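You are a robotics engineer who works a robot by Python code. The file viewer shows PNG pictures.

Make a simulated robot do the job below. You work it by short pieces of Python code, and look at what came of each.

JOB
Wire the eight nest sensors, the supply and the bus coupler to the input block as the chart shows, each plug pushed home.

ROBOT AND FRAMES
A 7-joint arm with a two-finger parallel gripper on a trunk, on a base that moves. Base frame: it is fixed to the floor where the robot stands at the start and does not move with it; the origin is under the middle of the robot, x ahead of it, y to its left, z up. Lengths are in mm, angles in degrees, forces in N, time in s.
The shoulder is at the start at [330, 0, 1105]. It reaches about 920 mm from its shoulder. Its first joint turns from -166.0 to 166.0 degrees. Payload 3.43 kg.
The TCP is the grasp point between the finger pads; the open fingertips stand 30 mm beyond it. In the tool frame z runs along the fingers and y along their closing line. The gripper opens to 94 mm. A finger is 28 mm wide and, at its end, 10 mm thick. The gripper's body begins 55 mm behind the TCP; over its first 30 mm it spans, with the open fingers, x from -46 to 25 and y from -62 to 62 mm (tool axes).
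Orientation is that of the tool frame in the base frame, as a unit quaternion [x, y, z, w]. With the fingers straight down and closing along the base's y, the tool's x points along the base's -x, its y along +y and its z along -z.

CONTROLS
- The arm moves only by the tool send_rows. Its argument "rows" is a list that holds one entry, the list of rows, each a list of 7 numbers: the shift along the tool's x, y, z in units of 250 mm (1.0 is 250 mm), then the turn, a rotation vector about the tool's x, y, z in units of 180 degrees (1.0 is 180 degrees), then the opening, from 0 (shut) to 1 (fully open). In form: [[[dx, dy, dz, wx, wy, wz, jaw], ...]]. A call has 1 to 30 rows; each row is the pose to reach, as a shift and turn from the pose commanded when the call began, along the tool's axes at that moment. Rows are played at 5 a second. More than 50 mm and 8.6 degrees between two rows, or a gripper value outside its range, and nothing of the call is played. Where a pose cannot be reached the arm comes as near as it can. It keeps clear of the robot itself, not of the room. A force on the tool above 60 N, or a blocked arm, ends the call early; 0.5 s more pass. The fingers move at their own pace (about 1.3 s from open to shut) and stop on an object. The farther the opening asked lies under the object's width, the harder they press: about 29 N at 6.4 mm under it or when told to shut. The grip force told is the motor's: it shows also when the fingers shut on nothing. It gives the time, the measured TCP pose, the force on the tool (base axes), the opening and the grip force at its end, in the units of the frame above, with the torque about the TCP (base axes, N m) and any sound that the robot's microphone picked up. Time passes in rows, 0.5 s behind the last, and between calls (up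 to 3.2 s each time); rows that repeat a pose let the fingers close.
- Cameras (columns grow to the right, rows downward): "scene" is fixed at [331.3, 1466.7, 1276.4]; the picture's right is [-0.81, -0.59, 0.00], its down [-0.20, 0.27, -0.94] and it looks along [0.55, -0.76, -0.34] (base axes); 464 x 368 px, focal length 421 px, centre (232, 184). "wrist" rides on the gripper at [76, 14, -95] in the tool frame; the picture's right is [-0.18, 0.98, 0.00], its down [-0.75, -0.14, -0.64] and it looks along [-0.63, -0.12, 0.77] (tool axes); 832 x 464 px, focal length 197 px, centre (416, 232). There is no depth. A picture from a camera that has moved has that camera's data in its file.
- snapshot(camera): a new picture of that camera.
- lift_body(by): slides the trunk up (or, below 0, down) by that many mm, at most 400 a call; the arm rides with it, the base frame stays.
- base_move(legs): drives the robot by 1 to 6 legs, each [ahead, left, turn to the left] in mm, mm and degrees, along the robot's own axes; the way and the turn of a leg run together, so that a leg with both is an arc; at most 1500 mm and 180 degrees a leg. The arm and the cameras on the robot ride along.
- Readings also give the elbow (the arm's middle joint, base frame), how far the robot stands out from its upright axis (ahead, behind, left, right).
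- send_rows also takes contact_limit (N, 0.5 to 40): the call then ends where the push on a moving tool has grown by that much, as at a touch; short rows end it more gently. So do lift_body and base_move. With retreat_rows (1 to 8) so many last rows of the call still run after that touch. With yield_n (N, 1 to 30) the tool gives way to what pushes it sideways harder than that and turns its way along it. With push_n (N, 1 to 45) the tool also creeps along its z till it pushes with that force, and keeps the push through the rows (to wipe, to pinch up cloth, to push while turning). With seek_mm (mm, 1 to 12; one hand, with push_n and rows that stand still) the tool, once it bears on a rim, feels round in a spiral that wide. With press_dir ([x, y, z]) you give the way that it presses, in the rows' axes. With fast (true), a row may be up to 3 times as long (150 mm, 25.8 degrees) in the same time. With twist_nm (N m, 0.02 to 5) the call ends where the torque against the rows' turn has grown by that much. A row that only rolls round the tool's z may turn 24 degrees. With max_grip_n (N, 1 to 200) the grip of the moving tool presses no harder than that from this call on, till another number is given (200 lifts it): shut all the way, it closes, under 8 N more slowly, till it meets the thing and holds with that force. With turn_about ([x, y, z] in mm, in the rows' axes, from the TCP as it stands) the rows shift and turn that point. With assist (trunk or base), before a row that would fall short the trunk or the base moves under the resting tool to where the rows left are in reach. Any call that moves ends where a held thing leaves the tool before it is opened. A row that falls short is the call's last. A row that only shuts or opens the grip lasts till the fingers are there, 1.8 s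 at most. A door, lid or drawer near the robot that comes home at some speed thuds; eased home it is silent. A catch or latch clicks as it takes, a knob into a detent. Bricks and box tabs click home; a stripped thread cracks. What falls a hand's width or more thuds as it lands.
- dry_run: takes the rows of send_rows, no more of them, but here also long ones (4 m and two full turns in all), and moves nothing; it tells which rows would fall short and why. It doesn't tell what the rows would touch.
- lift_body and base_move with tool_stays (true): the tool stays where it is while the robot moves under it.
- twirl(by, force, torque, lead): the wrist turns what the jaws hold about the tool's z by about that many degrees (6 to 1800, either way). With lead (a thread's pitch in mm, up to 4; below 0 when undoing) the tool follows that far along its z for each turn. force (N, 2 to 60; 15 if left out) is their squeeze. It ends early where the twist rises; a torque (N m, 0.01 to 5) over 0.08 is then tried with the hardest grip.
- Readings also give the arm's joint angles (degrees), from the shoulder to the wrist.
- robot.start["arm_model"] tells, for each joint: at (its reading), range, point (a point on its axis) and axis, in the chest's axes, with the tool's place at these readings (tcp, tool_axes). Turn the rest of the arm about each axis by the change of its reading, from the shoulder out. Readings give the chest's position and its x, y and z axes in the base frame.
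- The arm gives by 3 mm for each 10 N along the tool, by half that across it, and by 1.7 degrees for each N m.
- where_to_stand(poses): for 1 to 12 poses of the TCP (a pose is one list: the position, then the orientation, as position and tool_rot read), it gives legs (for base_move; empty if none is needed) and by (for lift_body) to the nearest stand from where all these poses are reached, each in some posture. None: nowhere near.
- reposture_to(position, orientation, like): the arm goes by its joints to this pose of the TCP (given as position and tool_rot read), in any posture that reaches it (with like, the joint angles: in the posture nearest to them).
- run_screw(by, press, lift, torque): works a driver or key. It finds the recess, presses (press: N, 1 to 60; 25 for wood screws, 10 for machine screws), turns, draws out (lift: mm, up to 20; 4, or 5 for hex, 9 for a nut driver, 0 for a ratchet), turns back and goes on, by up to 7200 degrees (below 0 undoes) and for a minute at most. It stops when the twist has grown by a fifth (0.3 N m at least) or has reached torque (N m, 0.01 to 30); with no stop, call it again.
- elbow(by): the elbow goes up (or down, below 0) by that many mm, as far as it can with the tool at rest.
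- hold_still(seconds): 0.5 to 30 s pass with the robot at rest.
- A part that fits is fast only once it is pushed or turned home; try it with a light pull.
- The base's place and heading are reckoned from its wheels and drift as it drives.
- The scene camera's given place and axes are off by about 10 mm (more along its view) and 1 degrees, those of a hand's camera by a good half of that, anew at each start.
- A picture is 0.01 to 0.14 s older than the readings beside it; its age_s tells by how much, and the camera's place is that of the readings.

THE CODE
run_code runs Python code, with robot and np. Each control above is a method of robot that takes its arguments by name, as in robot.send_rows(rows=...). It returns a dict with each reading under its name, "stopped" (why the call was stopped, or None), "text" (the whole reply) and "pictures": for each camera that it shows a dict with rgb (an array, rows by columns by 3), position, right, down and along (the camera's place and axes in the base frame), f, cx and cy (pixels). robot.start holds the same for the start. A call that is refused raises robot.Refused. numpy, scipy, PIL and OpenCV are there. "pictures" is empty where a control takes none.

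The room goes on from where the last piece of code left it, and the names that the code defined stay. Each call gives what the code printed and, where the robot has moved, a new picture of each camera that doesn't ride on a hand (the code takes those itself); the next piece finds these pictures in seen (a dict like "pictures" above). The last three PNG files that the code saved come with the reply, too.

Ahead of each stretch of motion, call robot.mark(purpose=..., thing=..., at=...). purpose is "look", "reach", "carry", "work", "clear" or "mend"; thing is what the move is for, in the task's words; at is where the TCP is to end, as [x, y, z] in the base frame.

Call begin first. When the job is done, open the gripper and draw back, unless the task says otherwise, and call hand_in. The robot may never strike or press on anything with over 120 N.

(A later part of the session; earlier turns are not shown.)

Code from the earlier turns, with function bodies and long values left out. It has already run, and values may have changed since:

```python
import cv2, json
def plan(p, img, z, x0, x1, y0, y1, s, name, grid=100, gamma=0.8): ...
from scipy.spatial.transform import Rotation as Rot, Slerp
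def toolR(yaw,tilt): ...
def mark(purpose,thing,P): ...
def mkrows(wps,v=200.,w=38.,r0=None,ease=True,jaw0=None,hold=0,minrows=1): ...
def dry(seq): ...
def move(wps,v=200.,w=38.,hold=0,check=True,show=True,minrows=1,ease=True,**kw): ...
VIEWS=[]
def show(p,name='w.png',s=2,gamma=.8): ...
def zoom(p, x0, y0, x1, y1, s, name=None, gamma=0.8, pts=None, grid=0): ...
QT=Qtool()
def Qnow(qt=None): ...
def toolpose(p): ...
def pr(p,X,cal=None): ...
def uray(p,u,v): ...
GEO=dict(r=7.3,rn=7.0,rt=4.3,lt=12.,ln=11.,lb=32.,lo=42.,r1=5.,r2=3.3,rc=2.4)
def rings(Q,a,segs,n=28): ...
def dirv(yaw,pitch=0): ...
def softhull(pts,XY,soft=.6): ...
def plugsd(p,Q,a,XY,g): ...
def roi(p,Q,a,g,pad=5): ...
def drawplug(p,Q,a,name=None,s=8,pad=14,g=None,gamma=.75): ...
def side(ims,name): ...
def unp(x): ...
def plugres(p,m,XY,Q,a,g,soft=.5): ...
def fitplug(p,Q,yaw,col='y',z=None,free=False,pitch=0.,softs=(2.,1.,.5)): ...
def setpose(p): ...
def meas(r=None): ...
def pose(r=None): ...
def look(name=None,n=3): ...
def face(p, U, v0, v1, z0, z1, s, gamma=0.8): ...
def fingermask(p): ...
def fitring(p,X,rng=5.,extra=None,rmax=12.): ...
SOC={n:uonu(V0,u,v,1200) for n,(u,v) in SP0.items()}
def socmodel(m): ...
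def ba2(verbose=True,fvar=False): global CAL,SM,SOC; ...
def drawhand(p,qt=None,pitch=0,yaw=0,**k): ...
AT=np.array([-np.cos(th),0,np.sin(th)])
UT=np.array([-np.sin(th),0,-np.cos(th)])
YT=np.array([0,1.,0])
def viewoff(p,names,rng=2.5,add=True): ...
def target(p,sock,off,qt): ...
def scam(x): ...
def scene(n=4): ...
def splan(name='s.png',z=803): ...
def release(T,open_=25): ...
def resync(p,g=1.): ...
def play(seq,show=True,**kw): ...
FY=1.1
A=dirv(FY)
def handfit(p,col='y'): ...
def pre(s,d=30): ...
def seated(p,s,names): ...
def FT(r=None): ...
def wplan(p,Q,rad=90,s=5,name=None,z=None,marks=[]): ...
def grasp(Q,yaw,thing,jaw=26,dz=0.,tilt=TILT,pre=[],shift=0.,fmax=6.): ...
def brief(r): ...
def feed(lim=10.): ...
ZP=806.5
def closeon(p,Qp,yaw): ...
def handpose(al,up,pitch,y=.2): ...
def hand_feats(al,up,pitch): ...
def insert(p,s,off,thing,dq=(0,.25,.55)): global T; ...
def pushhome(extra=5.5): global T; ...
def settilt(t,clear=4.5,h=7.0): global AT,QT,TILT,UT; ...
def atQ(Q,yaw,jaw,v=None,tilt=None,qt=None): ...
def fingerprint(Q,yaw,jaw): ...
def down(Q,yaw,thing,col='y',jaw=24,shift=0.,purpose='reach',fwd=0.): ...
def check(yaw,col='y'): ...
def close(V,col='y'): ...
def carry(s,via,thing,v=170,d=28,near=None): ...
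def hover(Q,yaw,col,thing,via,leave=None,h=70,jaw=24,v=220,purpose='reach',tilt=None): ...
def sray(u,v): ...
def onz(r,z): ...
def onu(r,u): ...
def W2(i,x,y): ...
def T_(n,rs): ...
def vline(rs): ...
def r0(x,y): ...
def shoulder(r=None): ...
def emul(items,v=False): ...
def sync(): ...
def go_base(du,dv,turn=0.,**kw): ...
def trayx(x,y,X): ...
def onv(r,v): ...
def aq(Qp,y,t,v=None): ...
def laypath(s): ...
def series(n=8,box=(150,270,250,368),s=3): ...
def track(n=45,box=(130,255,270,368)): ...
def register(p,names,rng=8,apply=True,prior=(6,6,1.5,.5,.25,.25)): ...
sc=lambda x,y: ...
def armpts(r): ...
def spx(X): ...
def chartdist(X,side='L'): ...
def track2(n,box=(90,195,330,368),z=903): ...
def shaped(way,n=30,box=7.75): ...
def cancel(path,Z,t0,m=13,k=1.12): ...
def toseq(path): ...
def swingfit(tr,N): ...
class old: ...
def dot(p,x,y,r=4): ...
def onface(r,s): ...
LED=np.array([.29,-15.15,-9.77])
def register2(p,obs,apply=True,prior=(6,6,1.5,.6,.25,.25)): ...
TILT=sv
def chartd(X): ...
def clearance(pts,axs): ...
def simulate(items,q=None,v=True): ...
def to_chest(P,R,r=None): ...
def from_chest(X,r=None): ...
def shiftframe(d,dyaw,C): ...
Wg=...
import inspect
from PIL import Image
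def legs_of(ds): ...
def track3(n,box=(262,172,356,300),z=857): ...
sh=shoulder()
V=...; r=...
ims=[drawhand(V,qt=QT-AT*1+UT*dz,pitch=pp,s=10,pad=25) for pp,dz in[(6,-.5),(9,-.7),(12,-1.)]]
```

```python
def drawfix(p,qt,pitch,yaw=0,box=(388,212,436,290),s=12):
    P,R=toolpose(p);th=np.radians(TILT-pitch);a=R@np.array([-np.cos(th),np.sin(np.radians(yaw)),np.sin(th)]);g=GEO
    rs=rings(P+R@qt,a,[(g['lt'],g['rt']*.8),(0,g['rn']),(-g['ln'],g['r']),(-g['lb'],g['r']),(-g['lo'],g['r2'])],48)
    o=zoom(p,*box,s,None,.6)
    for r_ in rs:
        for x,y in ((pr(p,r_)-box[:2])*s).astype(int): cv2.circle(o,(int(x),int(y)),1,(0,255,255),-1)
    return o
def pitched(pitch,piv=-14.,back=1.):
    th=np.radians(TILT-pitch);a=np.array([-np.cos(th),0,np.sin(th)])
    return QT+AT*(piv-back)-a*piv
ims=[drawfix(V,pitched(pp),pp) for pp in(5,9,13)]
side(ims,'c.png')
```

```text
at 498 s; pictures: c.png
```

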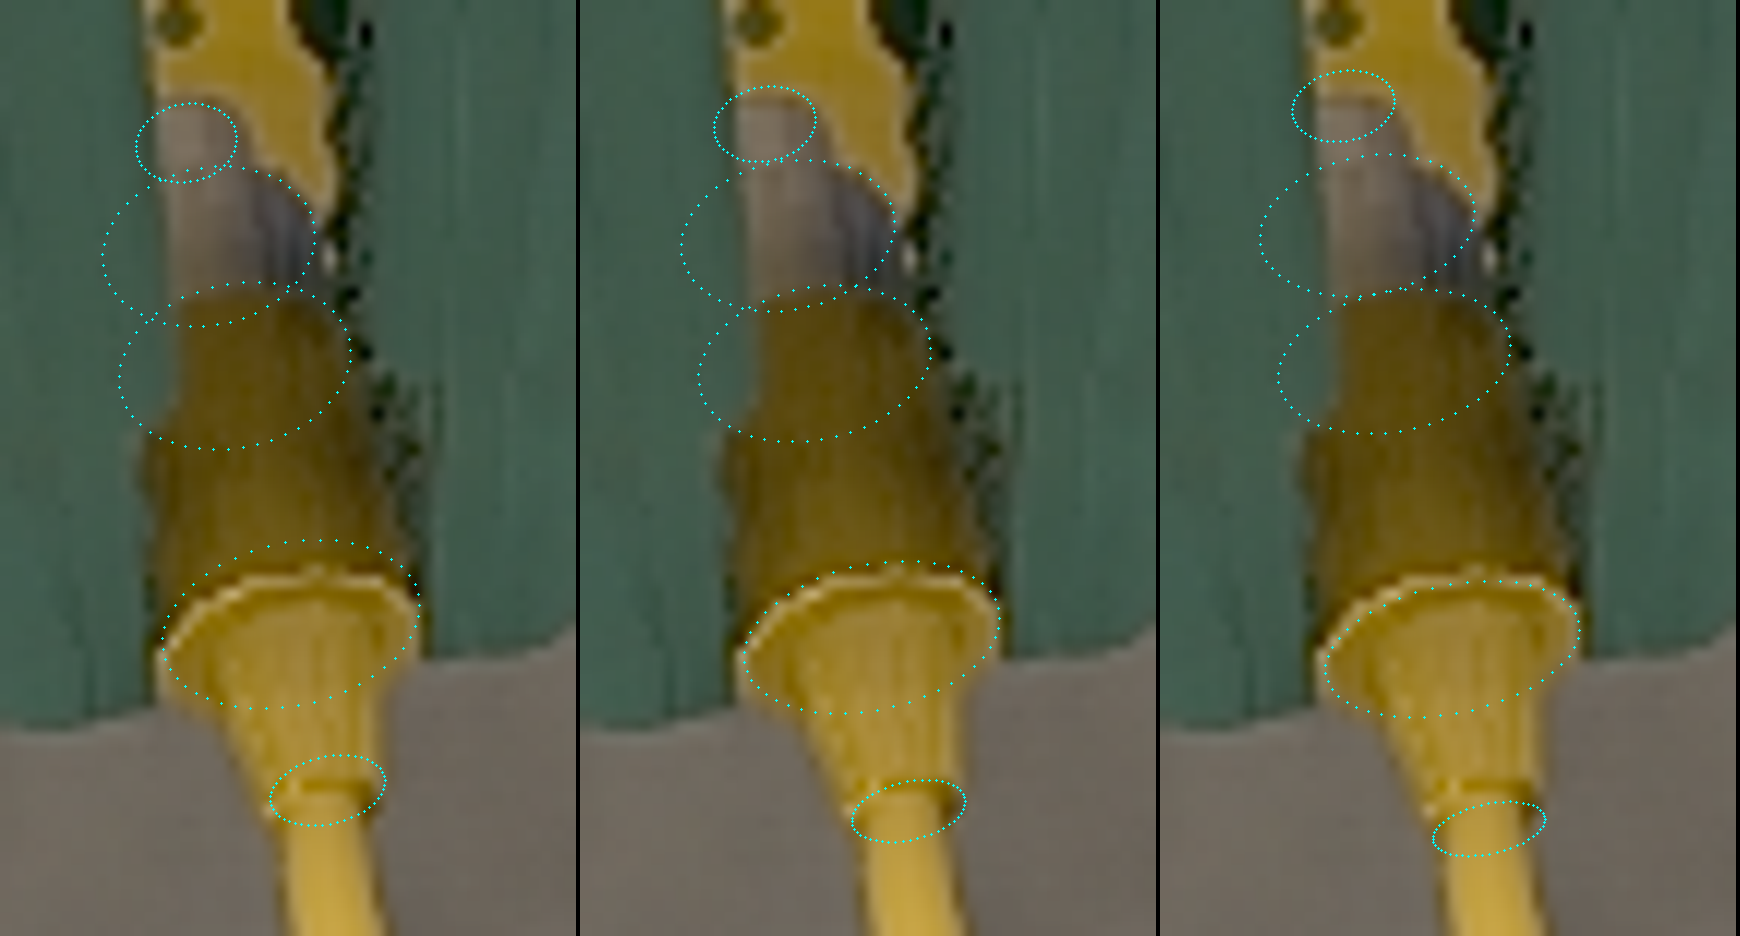

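```python
print([(i,v.get('name')) for i,v in (VIEWS.items() if isinstance(VIEWS,dict) else enumerate(VIEWS))][-32:])
print(V.keys())
P,R=toolpose(V)
def tray(p,x,y):
    o,d=uray(p,x/2,y/2);P,R=toolpose(p);return R.T@(o-P),R.T@d
for x,y in[(505,357),(1103,295)]: print('rail bottom',onz(tray(V,x,y),-55).round(1))
for x,y in[(383,205),(1177,157)]:
    o,d=tray(V,x,y);print('rail top',(o+d*(25-o[0])/d[0]).round(1))
obs=[(SOC[s]+LED,dot(V,x/2,y/2),.25) for s,(x,y) in dict(N5=(486,474),N6=(600,458),N7=(705,442),N8=(805,428)).items()]
for o in obs: print(np.round(o[1],1),pr(V,o[0]).round(1))
print(pr(V,SOC['IBUS']+LED)*2,pr(V,SOC['X8']+LED)*2)
```

```text
[(90, 'hang'), (91, 'preX3'), (92, 'inX3'), (93, 'cab'), (94, 'cablow'), (95, 'cabgrip'), (96, 'cabset'), (97, 'yellow plug for N2'), (98, 'low'), (99, 'grip'), (100, 'preN2'), (101, 'inN2'), (102, 'backL2'), (103, 'B2'), (104, 'low'), (105, 'grip'), (106, 'hang2'), (107, 'preN4'), (108, 'inN4'), (109, 'yellow plug for X1'), (110, 'low'), (111, 'grip'), (112, 'preX1'), (113, 'inX1'), (114, 'inX1'), (115, 'backR'), (116, 'B3'), (117, 'low'), (118, 'grip'), (119, 'up8'), (120, 'laid8'), (121, 'preN8')]
dict_keys(['position', 'right', 'down', 'along', 'f', 'cx', 'cy', 'age_s', 'img', 'base', 'P', 'R', 'w', 'name', 'id', 'cmd', 'meas'])
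rail bottom [ 22.7  47.1 -55. ]
rail bottom [ 22.6 -48.2 -55. ]
rail top [ 25.   46.2 -74.7]
rail top [ 25.  -45.4 -74.8]
[242.7 237.2] [261.9 233.1]
[299.9 228.9] [316.9 225.8]
[352.8 221.3] [368.8 218.9]
[399.7 214.5] [417.6 212.3]
[280.21320738 431.91952325] [187.85116088 510.9993305 ]
at 498 s; pictures: none, as the robot has not moved
```

```python
obs=[(SOC[s]+LED,dot(V,x/2,y/2),.25) for s,(x,y) in dict(N5=(486,474),N6=(600,458),N7=(705,442)).items()]
obs+=[(SOC['N8']+LED,dot(V,805/2,428/2,r=2),.5),(SOC['IBUS']+LED,dot(V,228/2,442/2,r=6),.6),(SOC['X8']+LED,dot(V,133/2,526/2,r=6),.8)]
print([np.round(o[1],1) for o in obs])
x=register2(V,obs,apply=False,prior=(10,10,1.5,.8,.25,.25))
o=zoom(V,30,190,430,280,4,None,.6)
for X,uv,_ in obs: cv2.circle(o,(int((uv[0]-30)*4),int((uv[1]-190)*4)),2,(0,255,255),-1)
Image.fromarray(o).save('a.png')
```

```text
[array([242.7, 237.2]), array([299.9, 228.9]), array([352.8, 221.3]), array([402.5, 214.2]), array([113.5, 221.4]), array([ 66. , 262.5])]
reg [-0.05 13.82 -0.09  1.05 -0.03  0.03] sd [0.74 0.23 0.53 0.19 0.12 0.24] res [ 0.5 -0.2 -0.6  0.2  0.1  0.1  0.2  0.1 -0.5 -0.1  0.3 -0. ]
at 498 s; pictures: a.png
```

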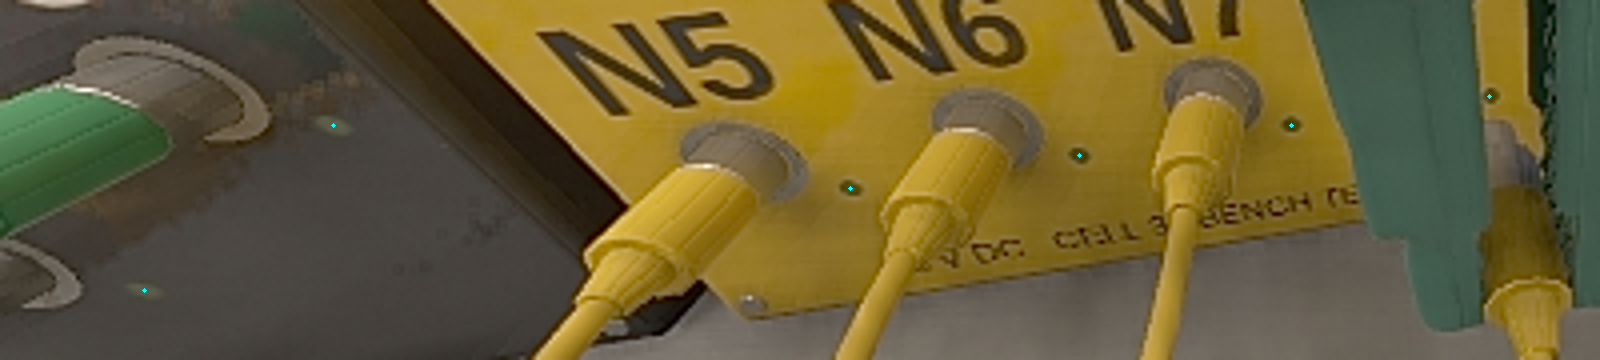

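```python
register2(V,obs,apply=True,prior=(10,10,1.5,.8,.25,.25))
resync(V,.6);print(Qnow(),shoulder())
ims=[drawfix(VIEWS[107],QT,0),drawfix(VIEWS[120],QT-AT*.7,0),drawfix(V,pitched(9,-11,1.),9)]
side(ims,'c.png')
```

```text
reg [-0.05 13.82 -0.09  1.05 -0.03  0.03] sd [0.74 0.23 0.53 0.19 0.12 0.24] res [ 0.5 -0.2 -0.6  0.2  0.1  0.1  0.2  0.1 -0.5 -0.1  0.3 -0. ]
[1168.78522758 -121.6815733   844.21529495] [ 571.78732624   71.63214618 1293.7       ]
at 498 s; pictures: c.png
```

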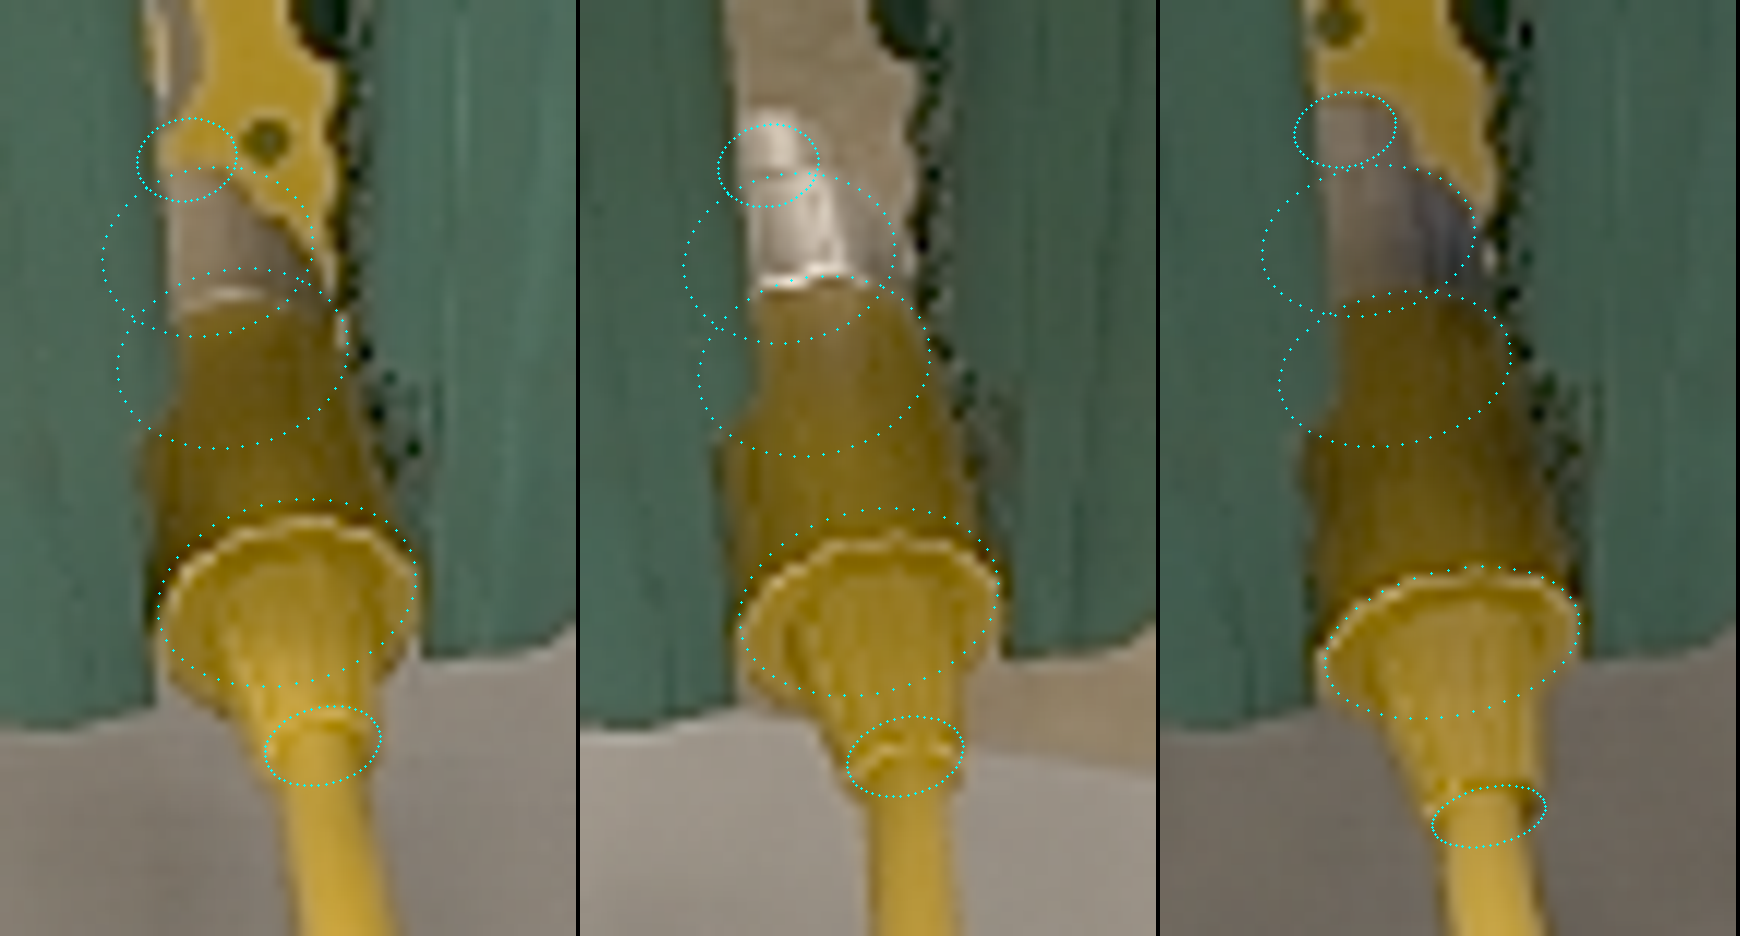

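```python
qt9=pitched(9,-11,1.)
_toolR0=toolR
ROLL=0.
def toolR(yaw,tilt):
    return Rot.from_rotvec(np.radians(ROLL)*dirv(yaw)).as_matrix()@_toolR0(yaw,tilt)
settilt(4.);QT=qt9;ROLL=-6.
print(QT,toolR(FY,4.).round(2))
wps=[atQ(pre('N8',34)+[0,-2,0],FY,0,60),atQ(pre('N8',24),FY,0,40)]
mark('carry','plug for N8',wps[-1][0])
r=move(wps,w=20.)
V=look('preN8');resync(V,.6);show(V);splan()
side([drawfix(VIEWS[121],QT,0),drawfix(V,QT,0)],'c.png')
for s in ['N5','N6','N7','N8','IBUS','BUS']: print(s,(pr(V,SOC[s]+LED)*2).round())
```

```text
[-17.8232031    0.          28.39679391] [[-1.   -0.02  0.07]
 [-0.03  0.99 -0.1 ]
 [-0.07 -0.1  -0.99]]
t 499.5 Q [1188.6 -107.4  844.9] F [ 0.2  0.9 -0.7] M [-0.03 -0.02 -0.02] w 13.6 ff 28.5 q [-14, 58, 66, 52, -54, -81, -33] stop: None 
view 122 cam-cmd [-1.3 -1.1  1.9] [ 0.18 -0.07  0.16] read-cmd [0.9 0.7 0.6]
N5 [469. 463.]
N6 [604. 455.]
N7 [724. 447.]
N8 [832. 441.]
IBUS [129. 410.]
BUS [1007.  430.]
at 500 s; pictures: scene, w.png, s.png, c.png
```

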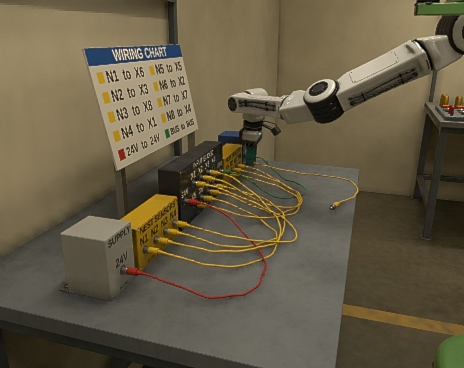

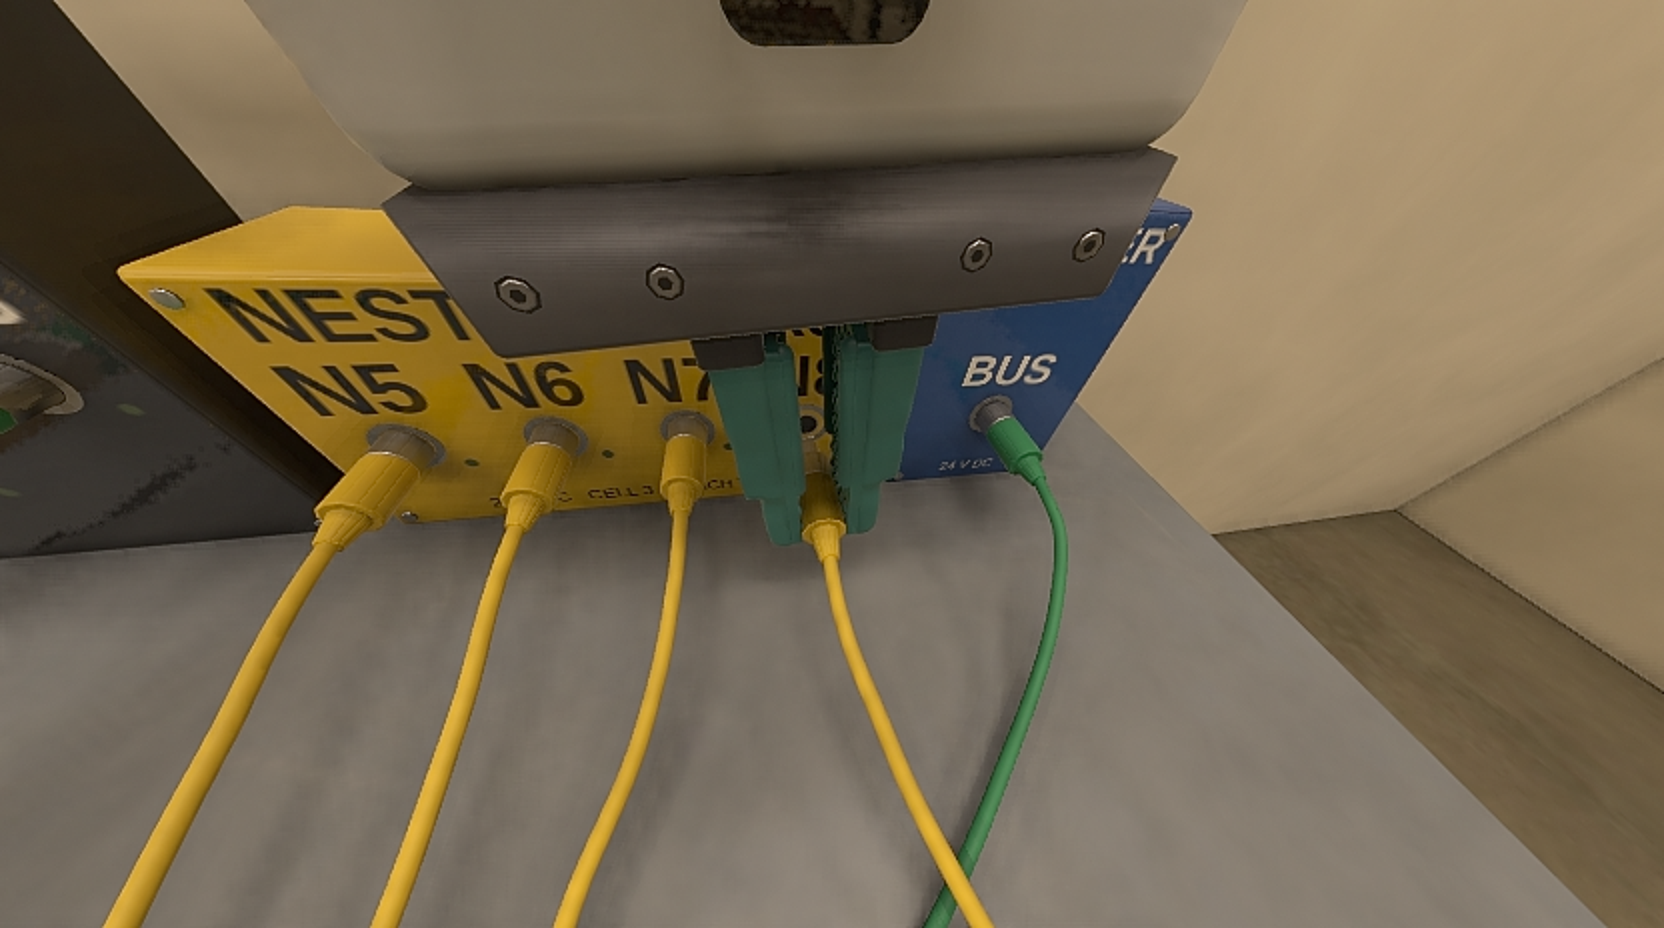

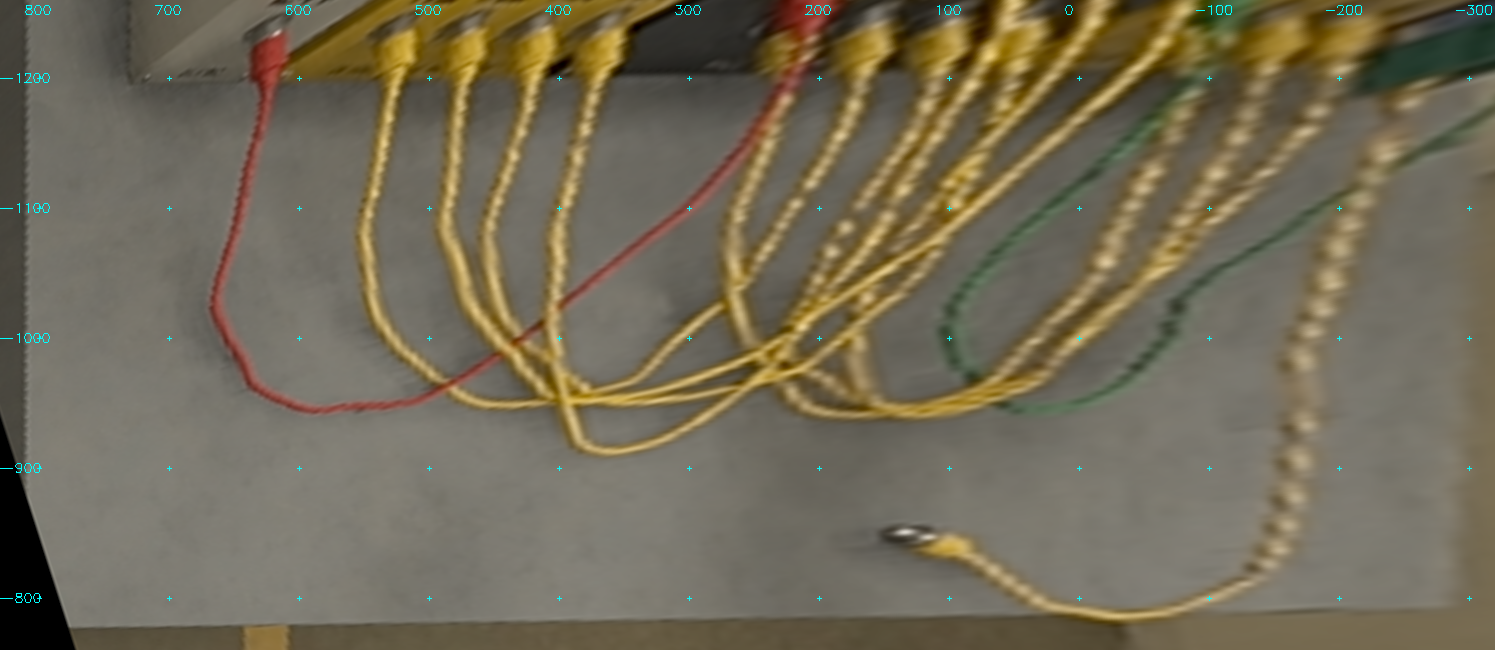

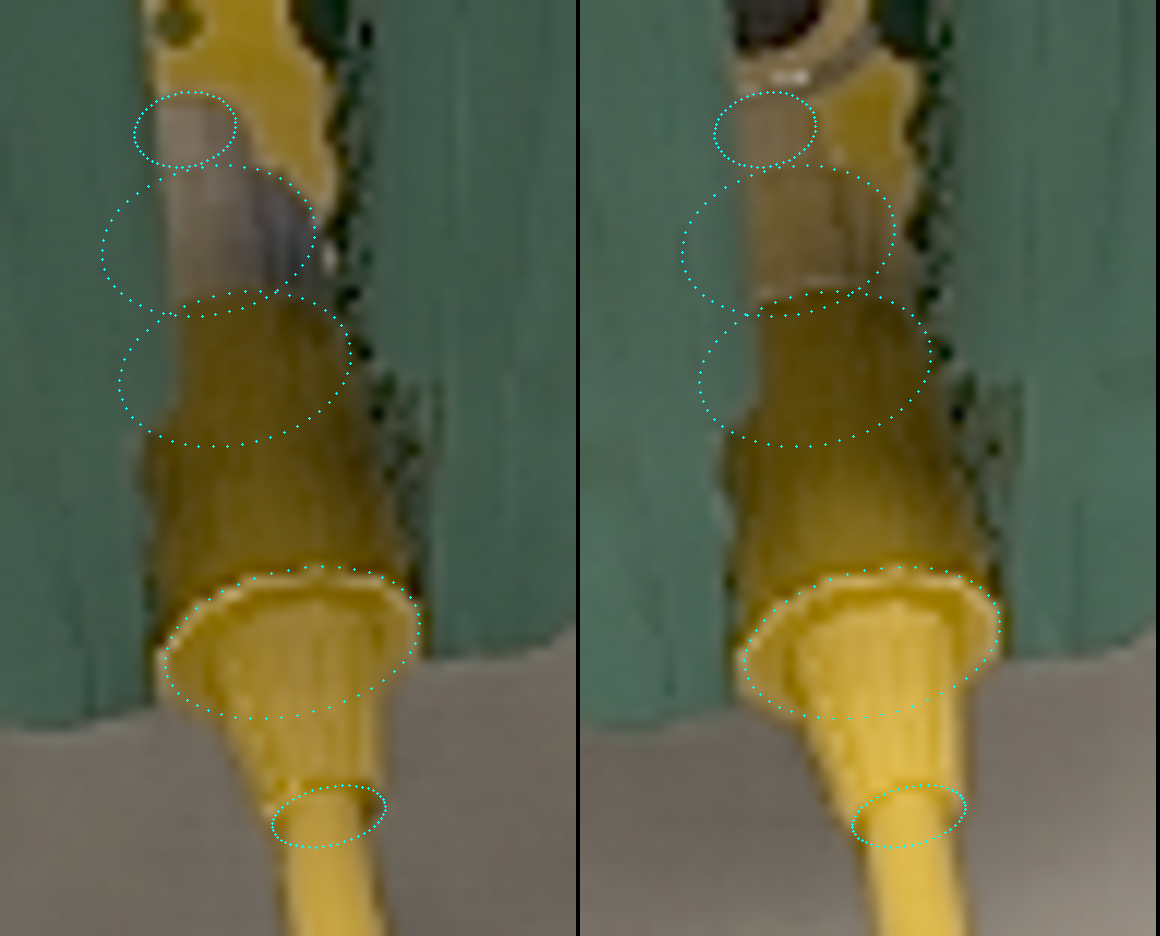

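```python
obs=[(SOC[s]+LED,dot(V,x/2,y/2),.25) for s,(x,y) in dict(N5=(472,463),N6=(608,454)).items()]+[(SOC['IBUS']+LED,dot(V,131/2,409/2,r=8),.8)]
for X,uv,_ in obs:
    o,d=uray(V,*uv);Y=o+d*(X[0]-o[0])/d[0];print((Y-X).round(2))
X,c=fitring(V,SOC['N8'],rng=4);print('ring',(X-SOC['N8']).round(2),c)
x=register2(V,obs+[(SOC['N8'],pr(V,X),.25)],apply=False,prior=(1.5,2,1.5,.3,.25,.25))
o=zoom(V,385,195,425,235,20,None,.6)
for rr in(4.5,7.5,10.):
    tt=np.linspace(0,6.28,40);uv=pr(V,X+np.c_[0*tt,rr*np.cos(tt),rr*np.sin(tt)])
    for a,b in (uv-[385,195])*20: cv2.circle(o,(int(a),int(b)),1,(0,255,255),-1)
Image.fromarray(o).save('a.png')
```

```text
[ 0.   -1.05 -0.06]
[ 0.   -1.71  0.2 ]
[ 0.   -0.51  0.03]
ring [ 0.   -2.39  0.65] 0.08719880878925323
reg [-0.94 -2.16  1.39  0.08 -0.13  0.03] sd [0.47 0.23 0.43 0.16 0.14 0.24] res [ 0.7 -0.3 -0.2  0.  -0.5  0.  -0.4  0.3]
at 500 s; pictures: a.png
```

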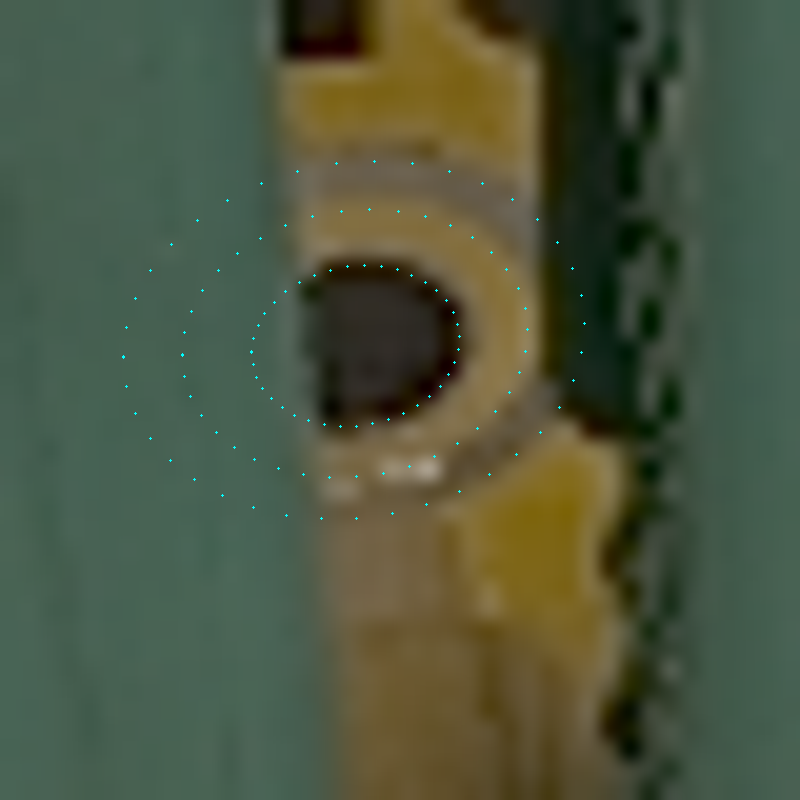

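```python
C=toolpose(V)[0];off=C+Rot.from_rotvec(np.radians([x[4],x[5],x[3]])).apply(SOC['N8']-C)+x[:3]-SOC['N8'];print(off.round(2))
ok=insert(V,'N8',off,'plug in N8',dq=(0,.15,.25));print(ok)
W=look('inN8');show(W)
side([drawfix(V,QT,0),drawfix(W,QT,0)],'c.png')
```

```text
[-0.95 -2.16  1.37]
T [1211.9 -109.2  844.2]
t 501.6 Q [1205.3 -109.9  844.4] F [-2.6  0.3  0.6] M [ 0.02  0.03 -0.05] w 13.6 ff 29.2 q [-10, 60, 64, 45, -55, -79, -29] stop: stopped in row 7: the force on the tool chang 
depth -6.6
t 503.2 Q [1212.  -110.1  845.1] F [-23.6   1.7   4.6] M [ 0.05  0.39 -0.03] w 13.6 ff 29.1 q [-8, 61, 62, 40, -55, -78, -27] stop: None {'heard': 'snap'}
t 503.8 Q [1211.4 -109.   844.4] F [ 4.8 -3.1  0.8] M [-0.04 -0.11 -0.06] w 13.6 ff 28.9 q [-10, 60, 63, 44, -54, -78, -29] stop: None {'mean force': [5.11, -0.48, -0.48]}
True
view 123 cam-cmd [ 4.5 -0.3  0. ] [-0.18 -0.38  0.08] read-cmd [ 3.9  0.2 -0.1]
at 504 s; pictures: scene, w.png, c.png
```

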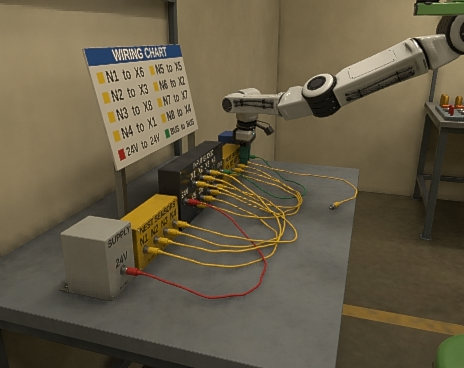

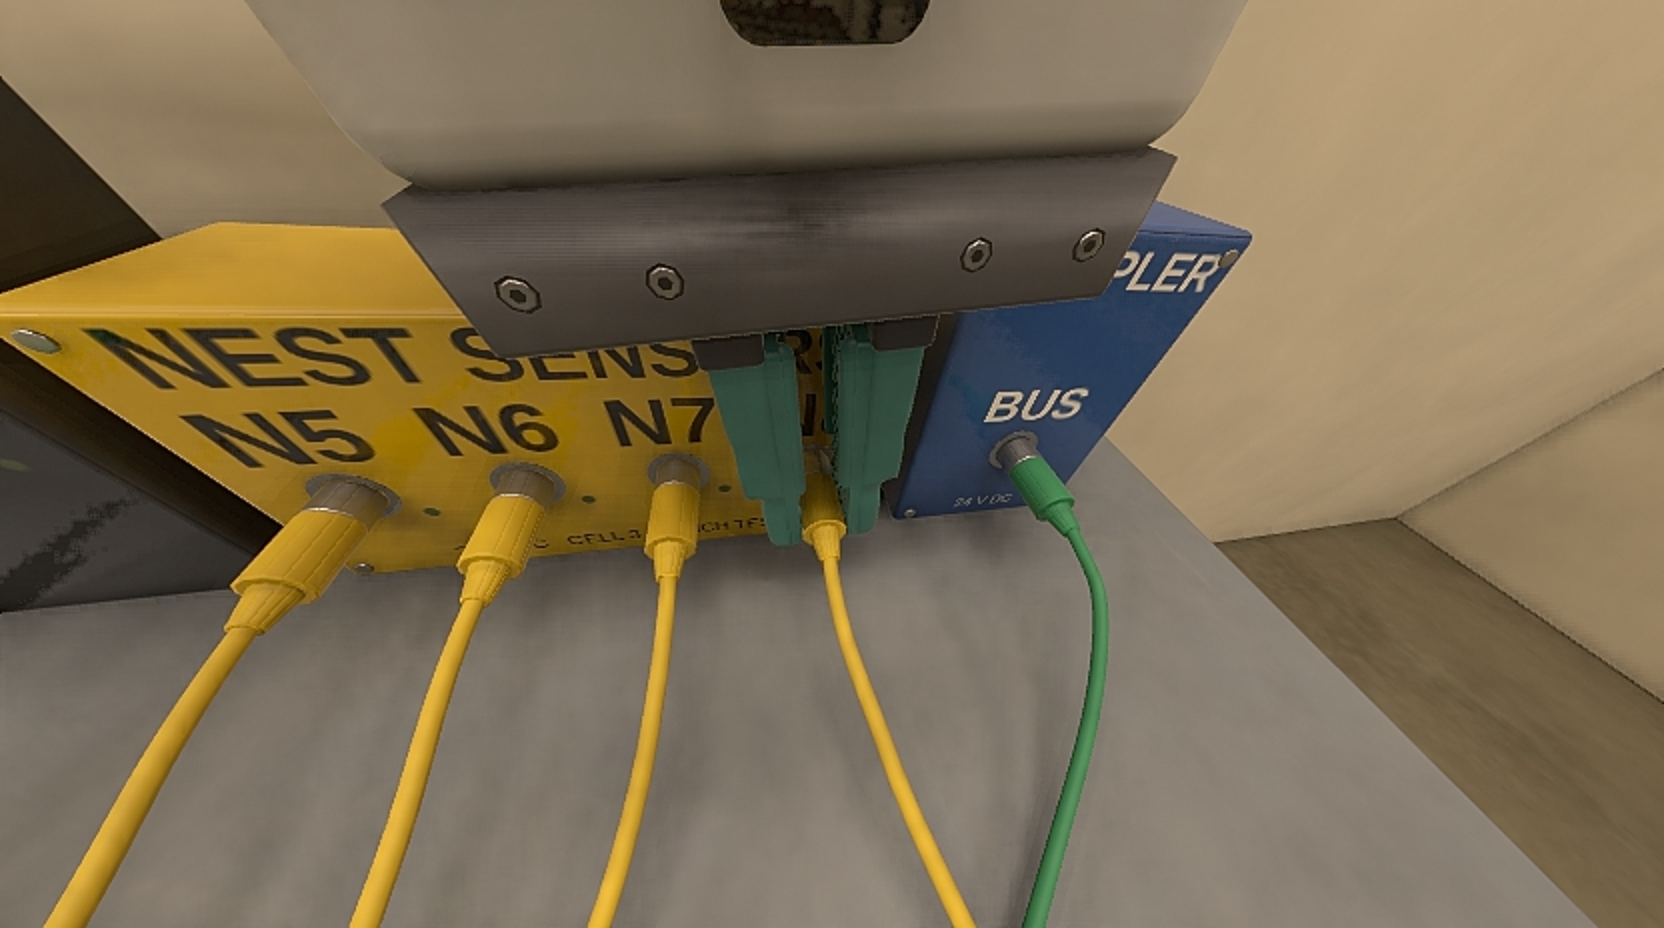

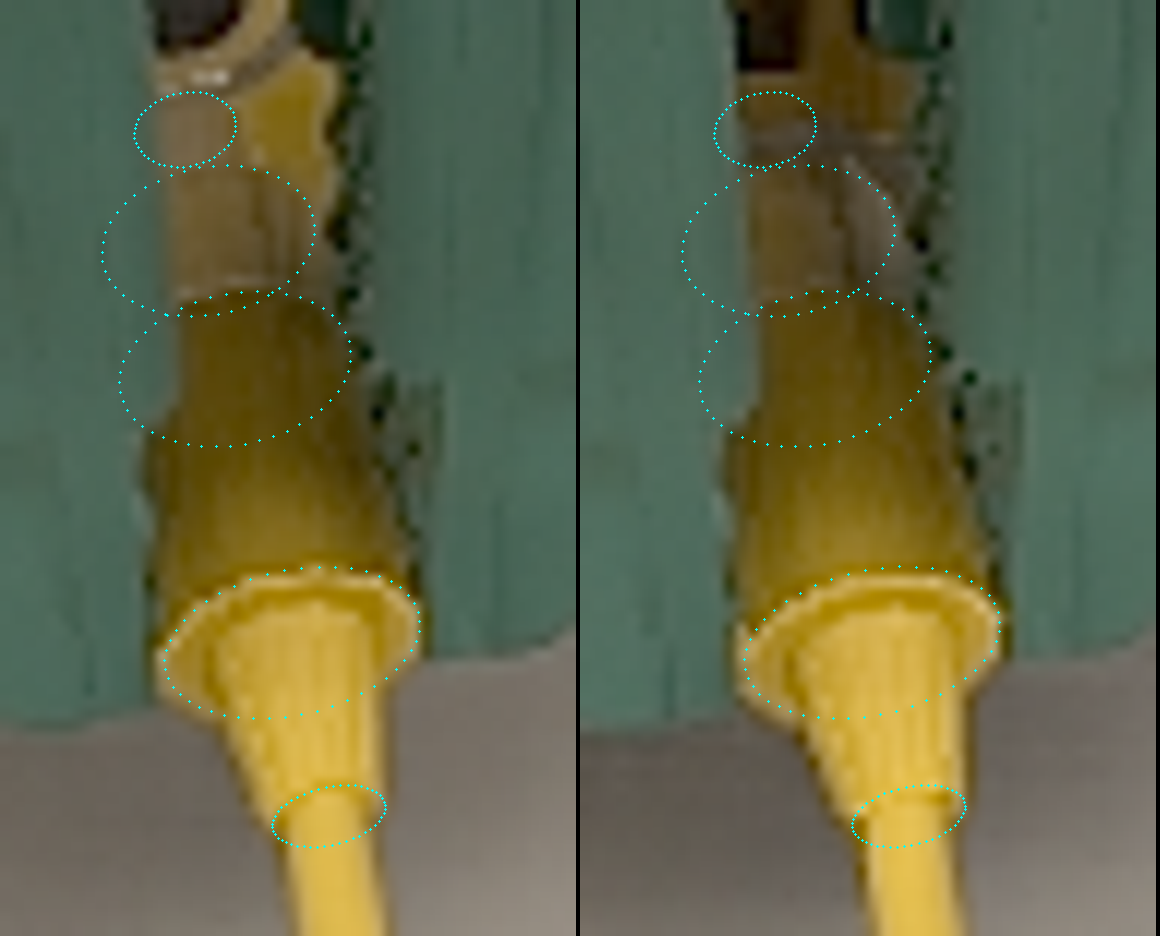

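```python
p=scene(6);plan(p,p['img'],806.5,770,930,0,220,6,'a.png',grid=20)
_settilt0=settilt
def settilt(t,**k):
    global ROLL
    ROLL=0.;_settilt0(t,**k)
sv=(TILT,QT.copy(),AT.copy(),UT.copy(),ROLL)
settilt(20)
Qf=np.array([848,128,ZP]);yf=80
via=[([1120,-85,935],12),([960,10,925],50)]
wps=[atQ(p_,y_,26) for p_,y_ in via]+[atQ(np.r_[Qf[:2],ZP+70]-dirv(yf)*10,yf,26),atQ(Qf,yf,24),atQ([880,200,880],65,0),atQ([1020,215,965],25,0),atQ(pre('X4',50),FY,0),atQ(pre('X4',0),FY,0)]
print(dry(mkrows(wps,200.,38.)))
TILT,QT,AT,UT,ROLL=sv
```

```text
every row is in reach
at 504 s; pictures: scene, a.png
```

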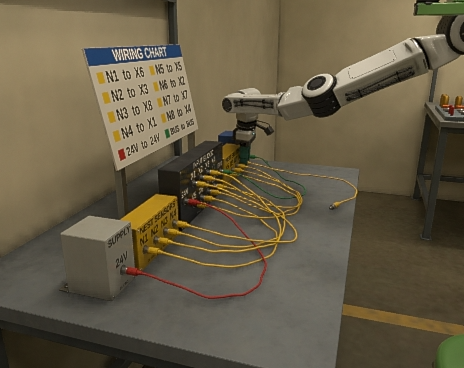

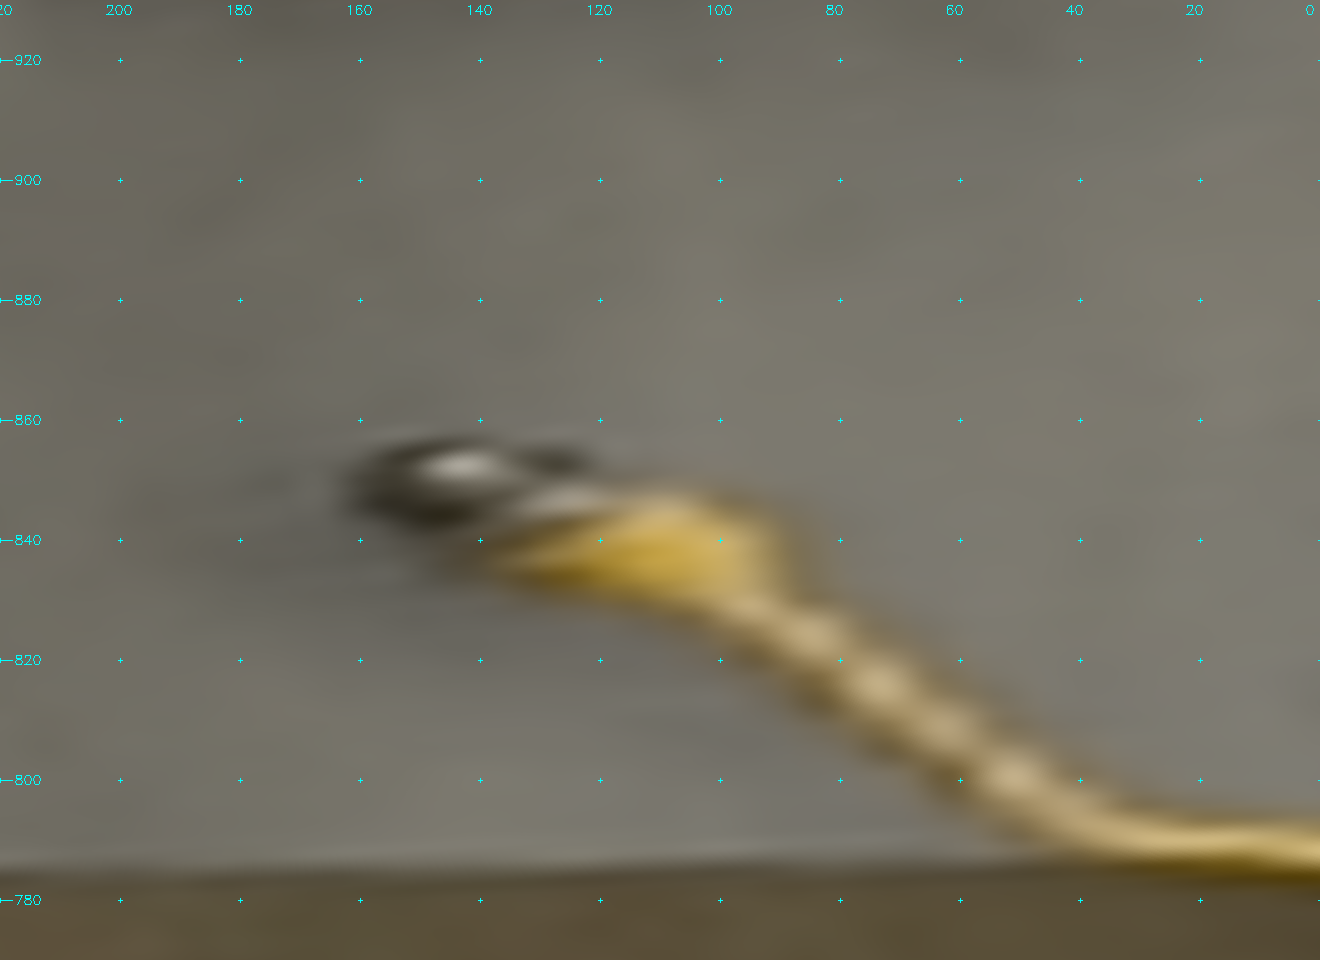

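```python
V,Q,yaw=hover(np.array([847,132,ZP]),63,'y','yellow plug for X4',via=[([1130,-85,935],8),([970,20,925],40)],leave='plug in N8',tilt=20)
print(Q,yaw,ROLL,TILT)
```

```text
t 504.8 Q [1211.6 -108.7  844.2] F [-0.9  0.2 -0.4] M [-0.   -0.01  0.  ] w 24.9 ff 0.0 q [-9, 60, 63, 42, -54, -78, -28] stop: None 
t 508.1 Q [842.4 123.7 875.4] F [-0.6  0.3 -0.6] M [-0.01  0.01  0.01] w 26.6 ff 0.1 q [-61, 71, 117, 134, -45, -101, -140] stop: None 
view 124 cam-cmd [ 1.   0.6 -0.3] [ 0.19  0.04 -0.04] read-cmd [-0.1  0.5 -1.2]
plug [851.  125.7 806.5] yaw 67.5 pitch 0.0 rms 0.078
[851.04719462 125.734209   806.5       ] 67.51438835759801 0.0 20
at 508 s; pictures: scene, w.png, s.png, a.png
```

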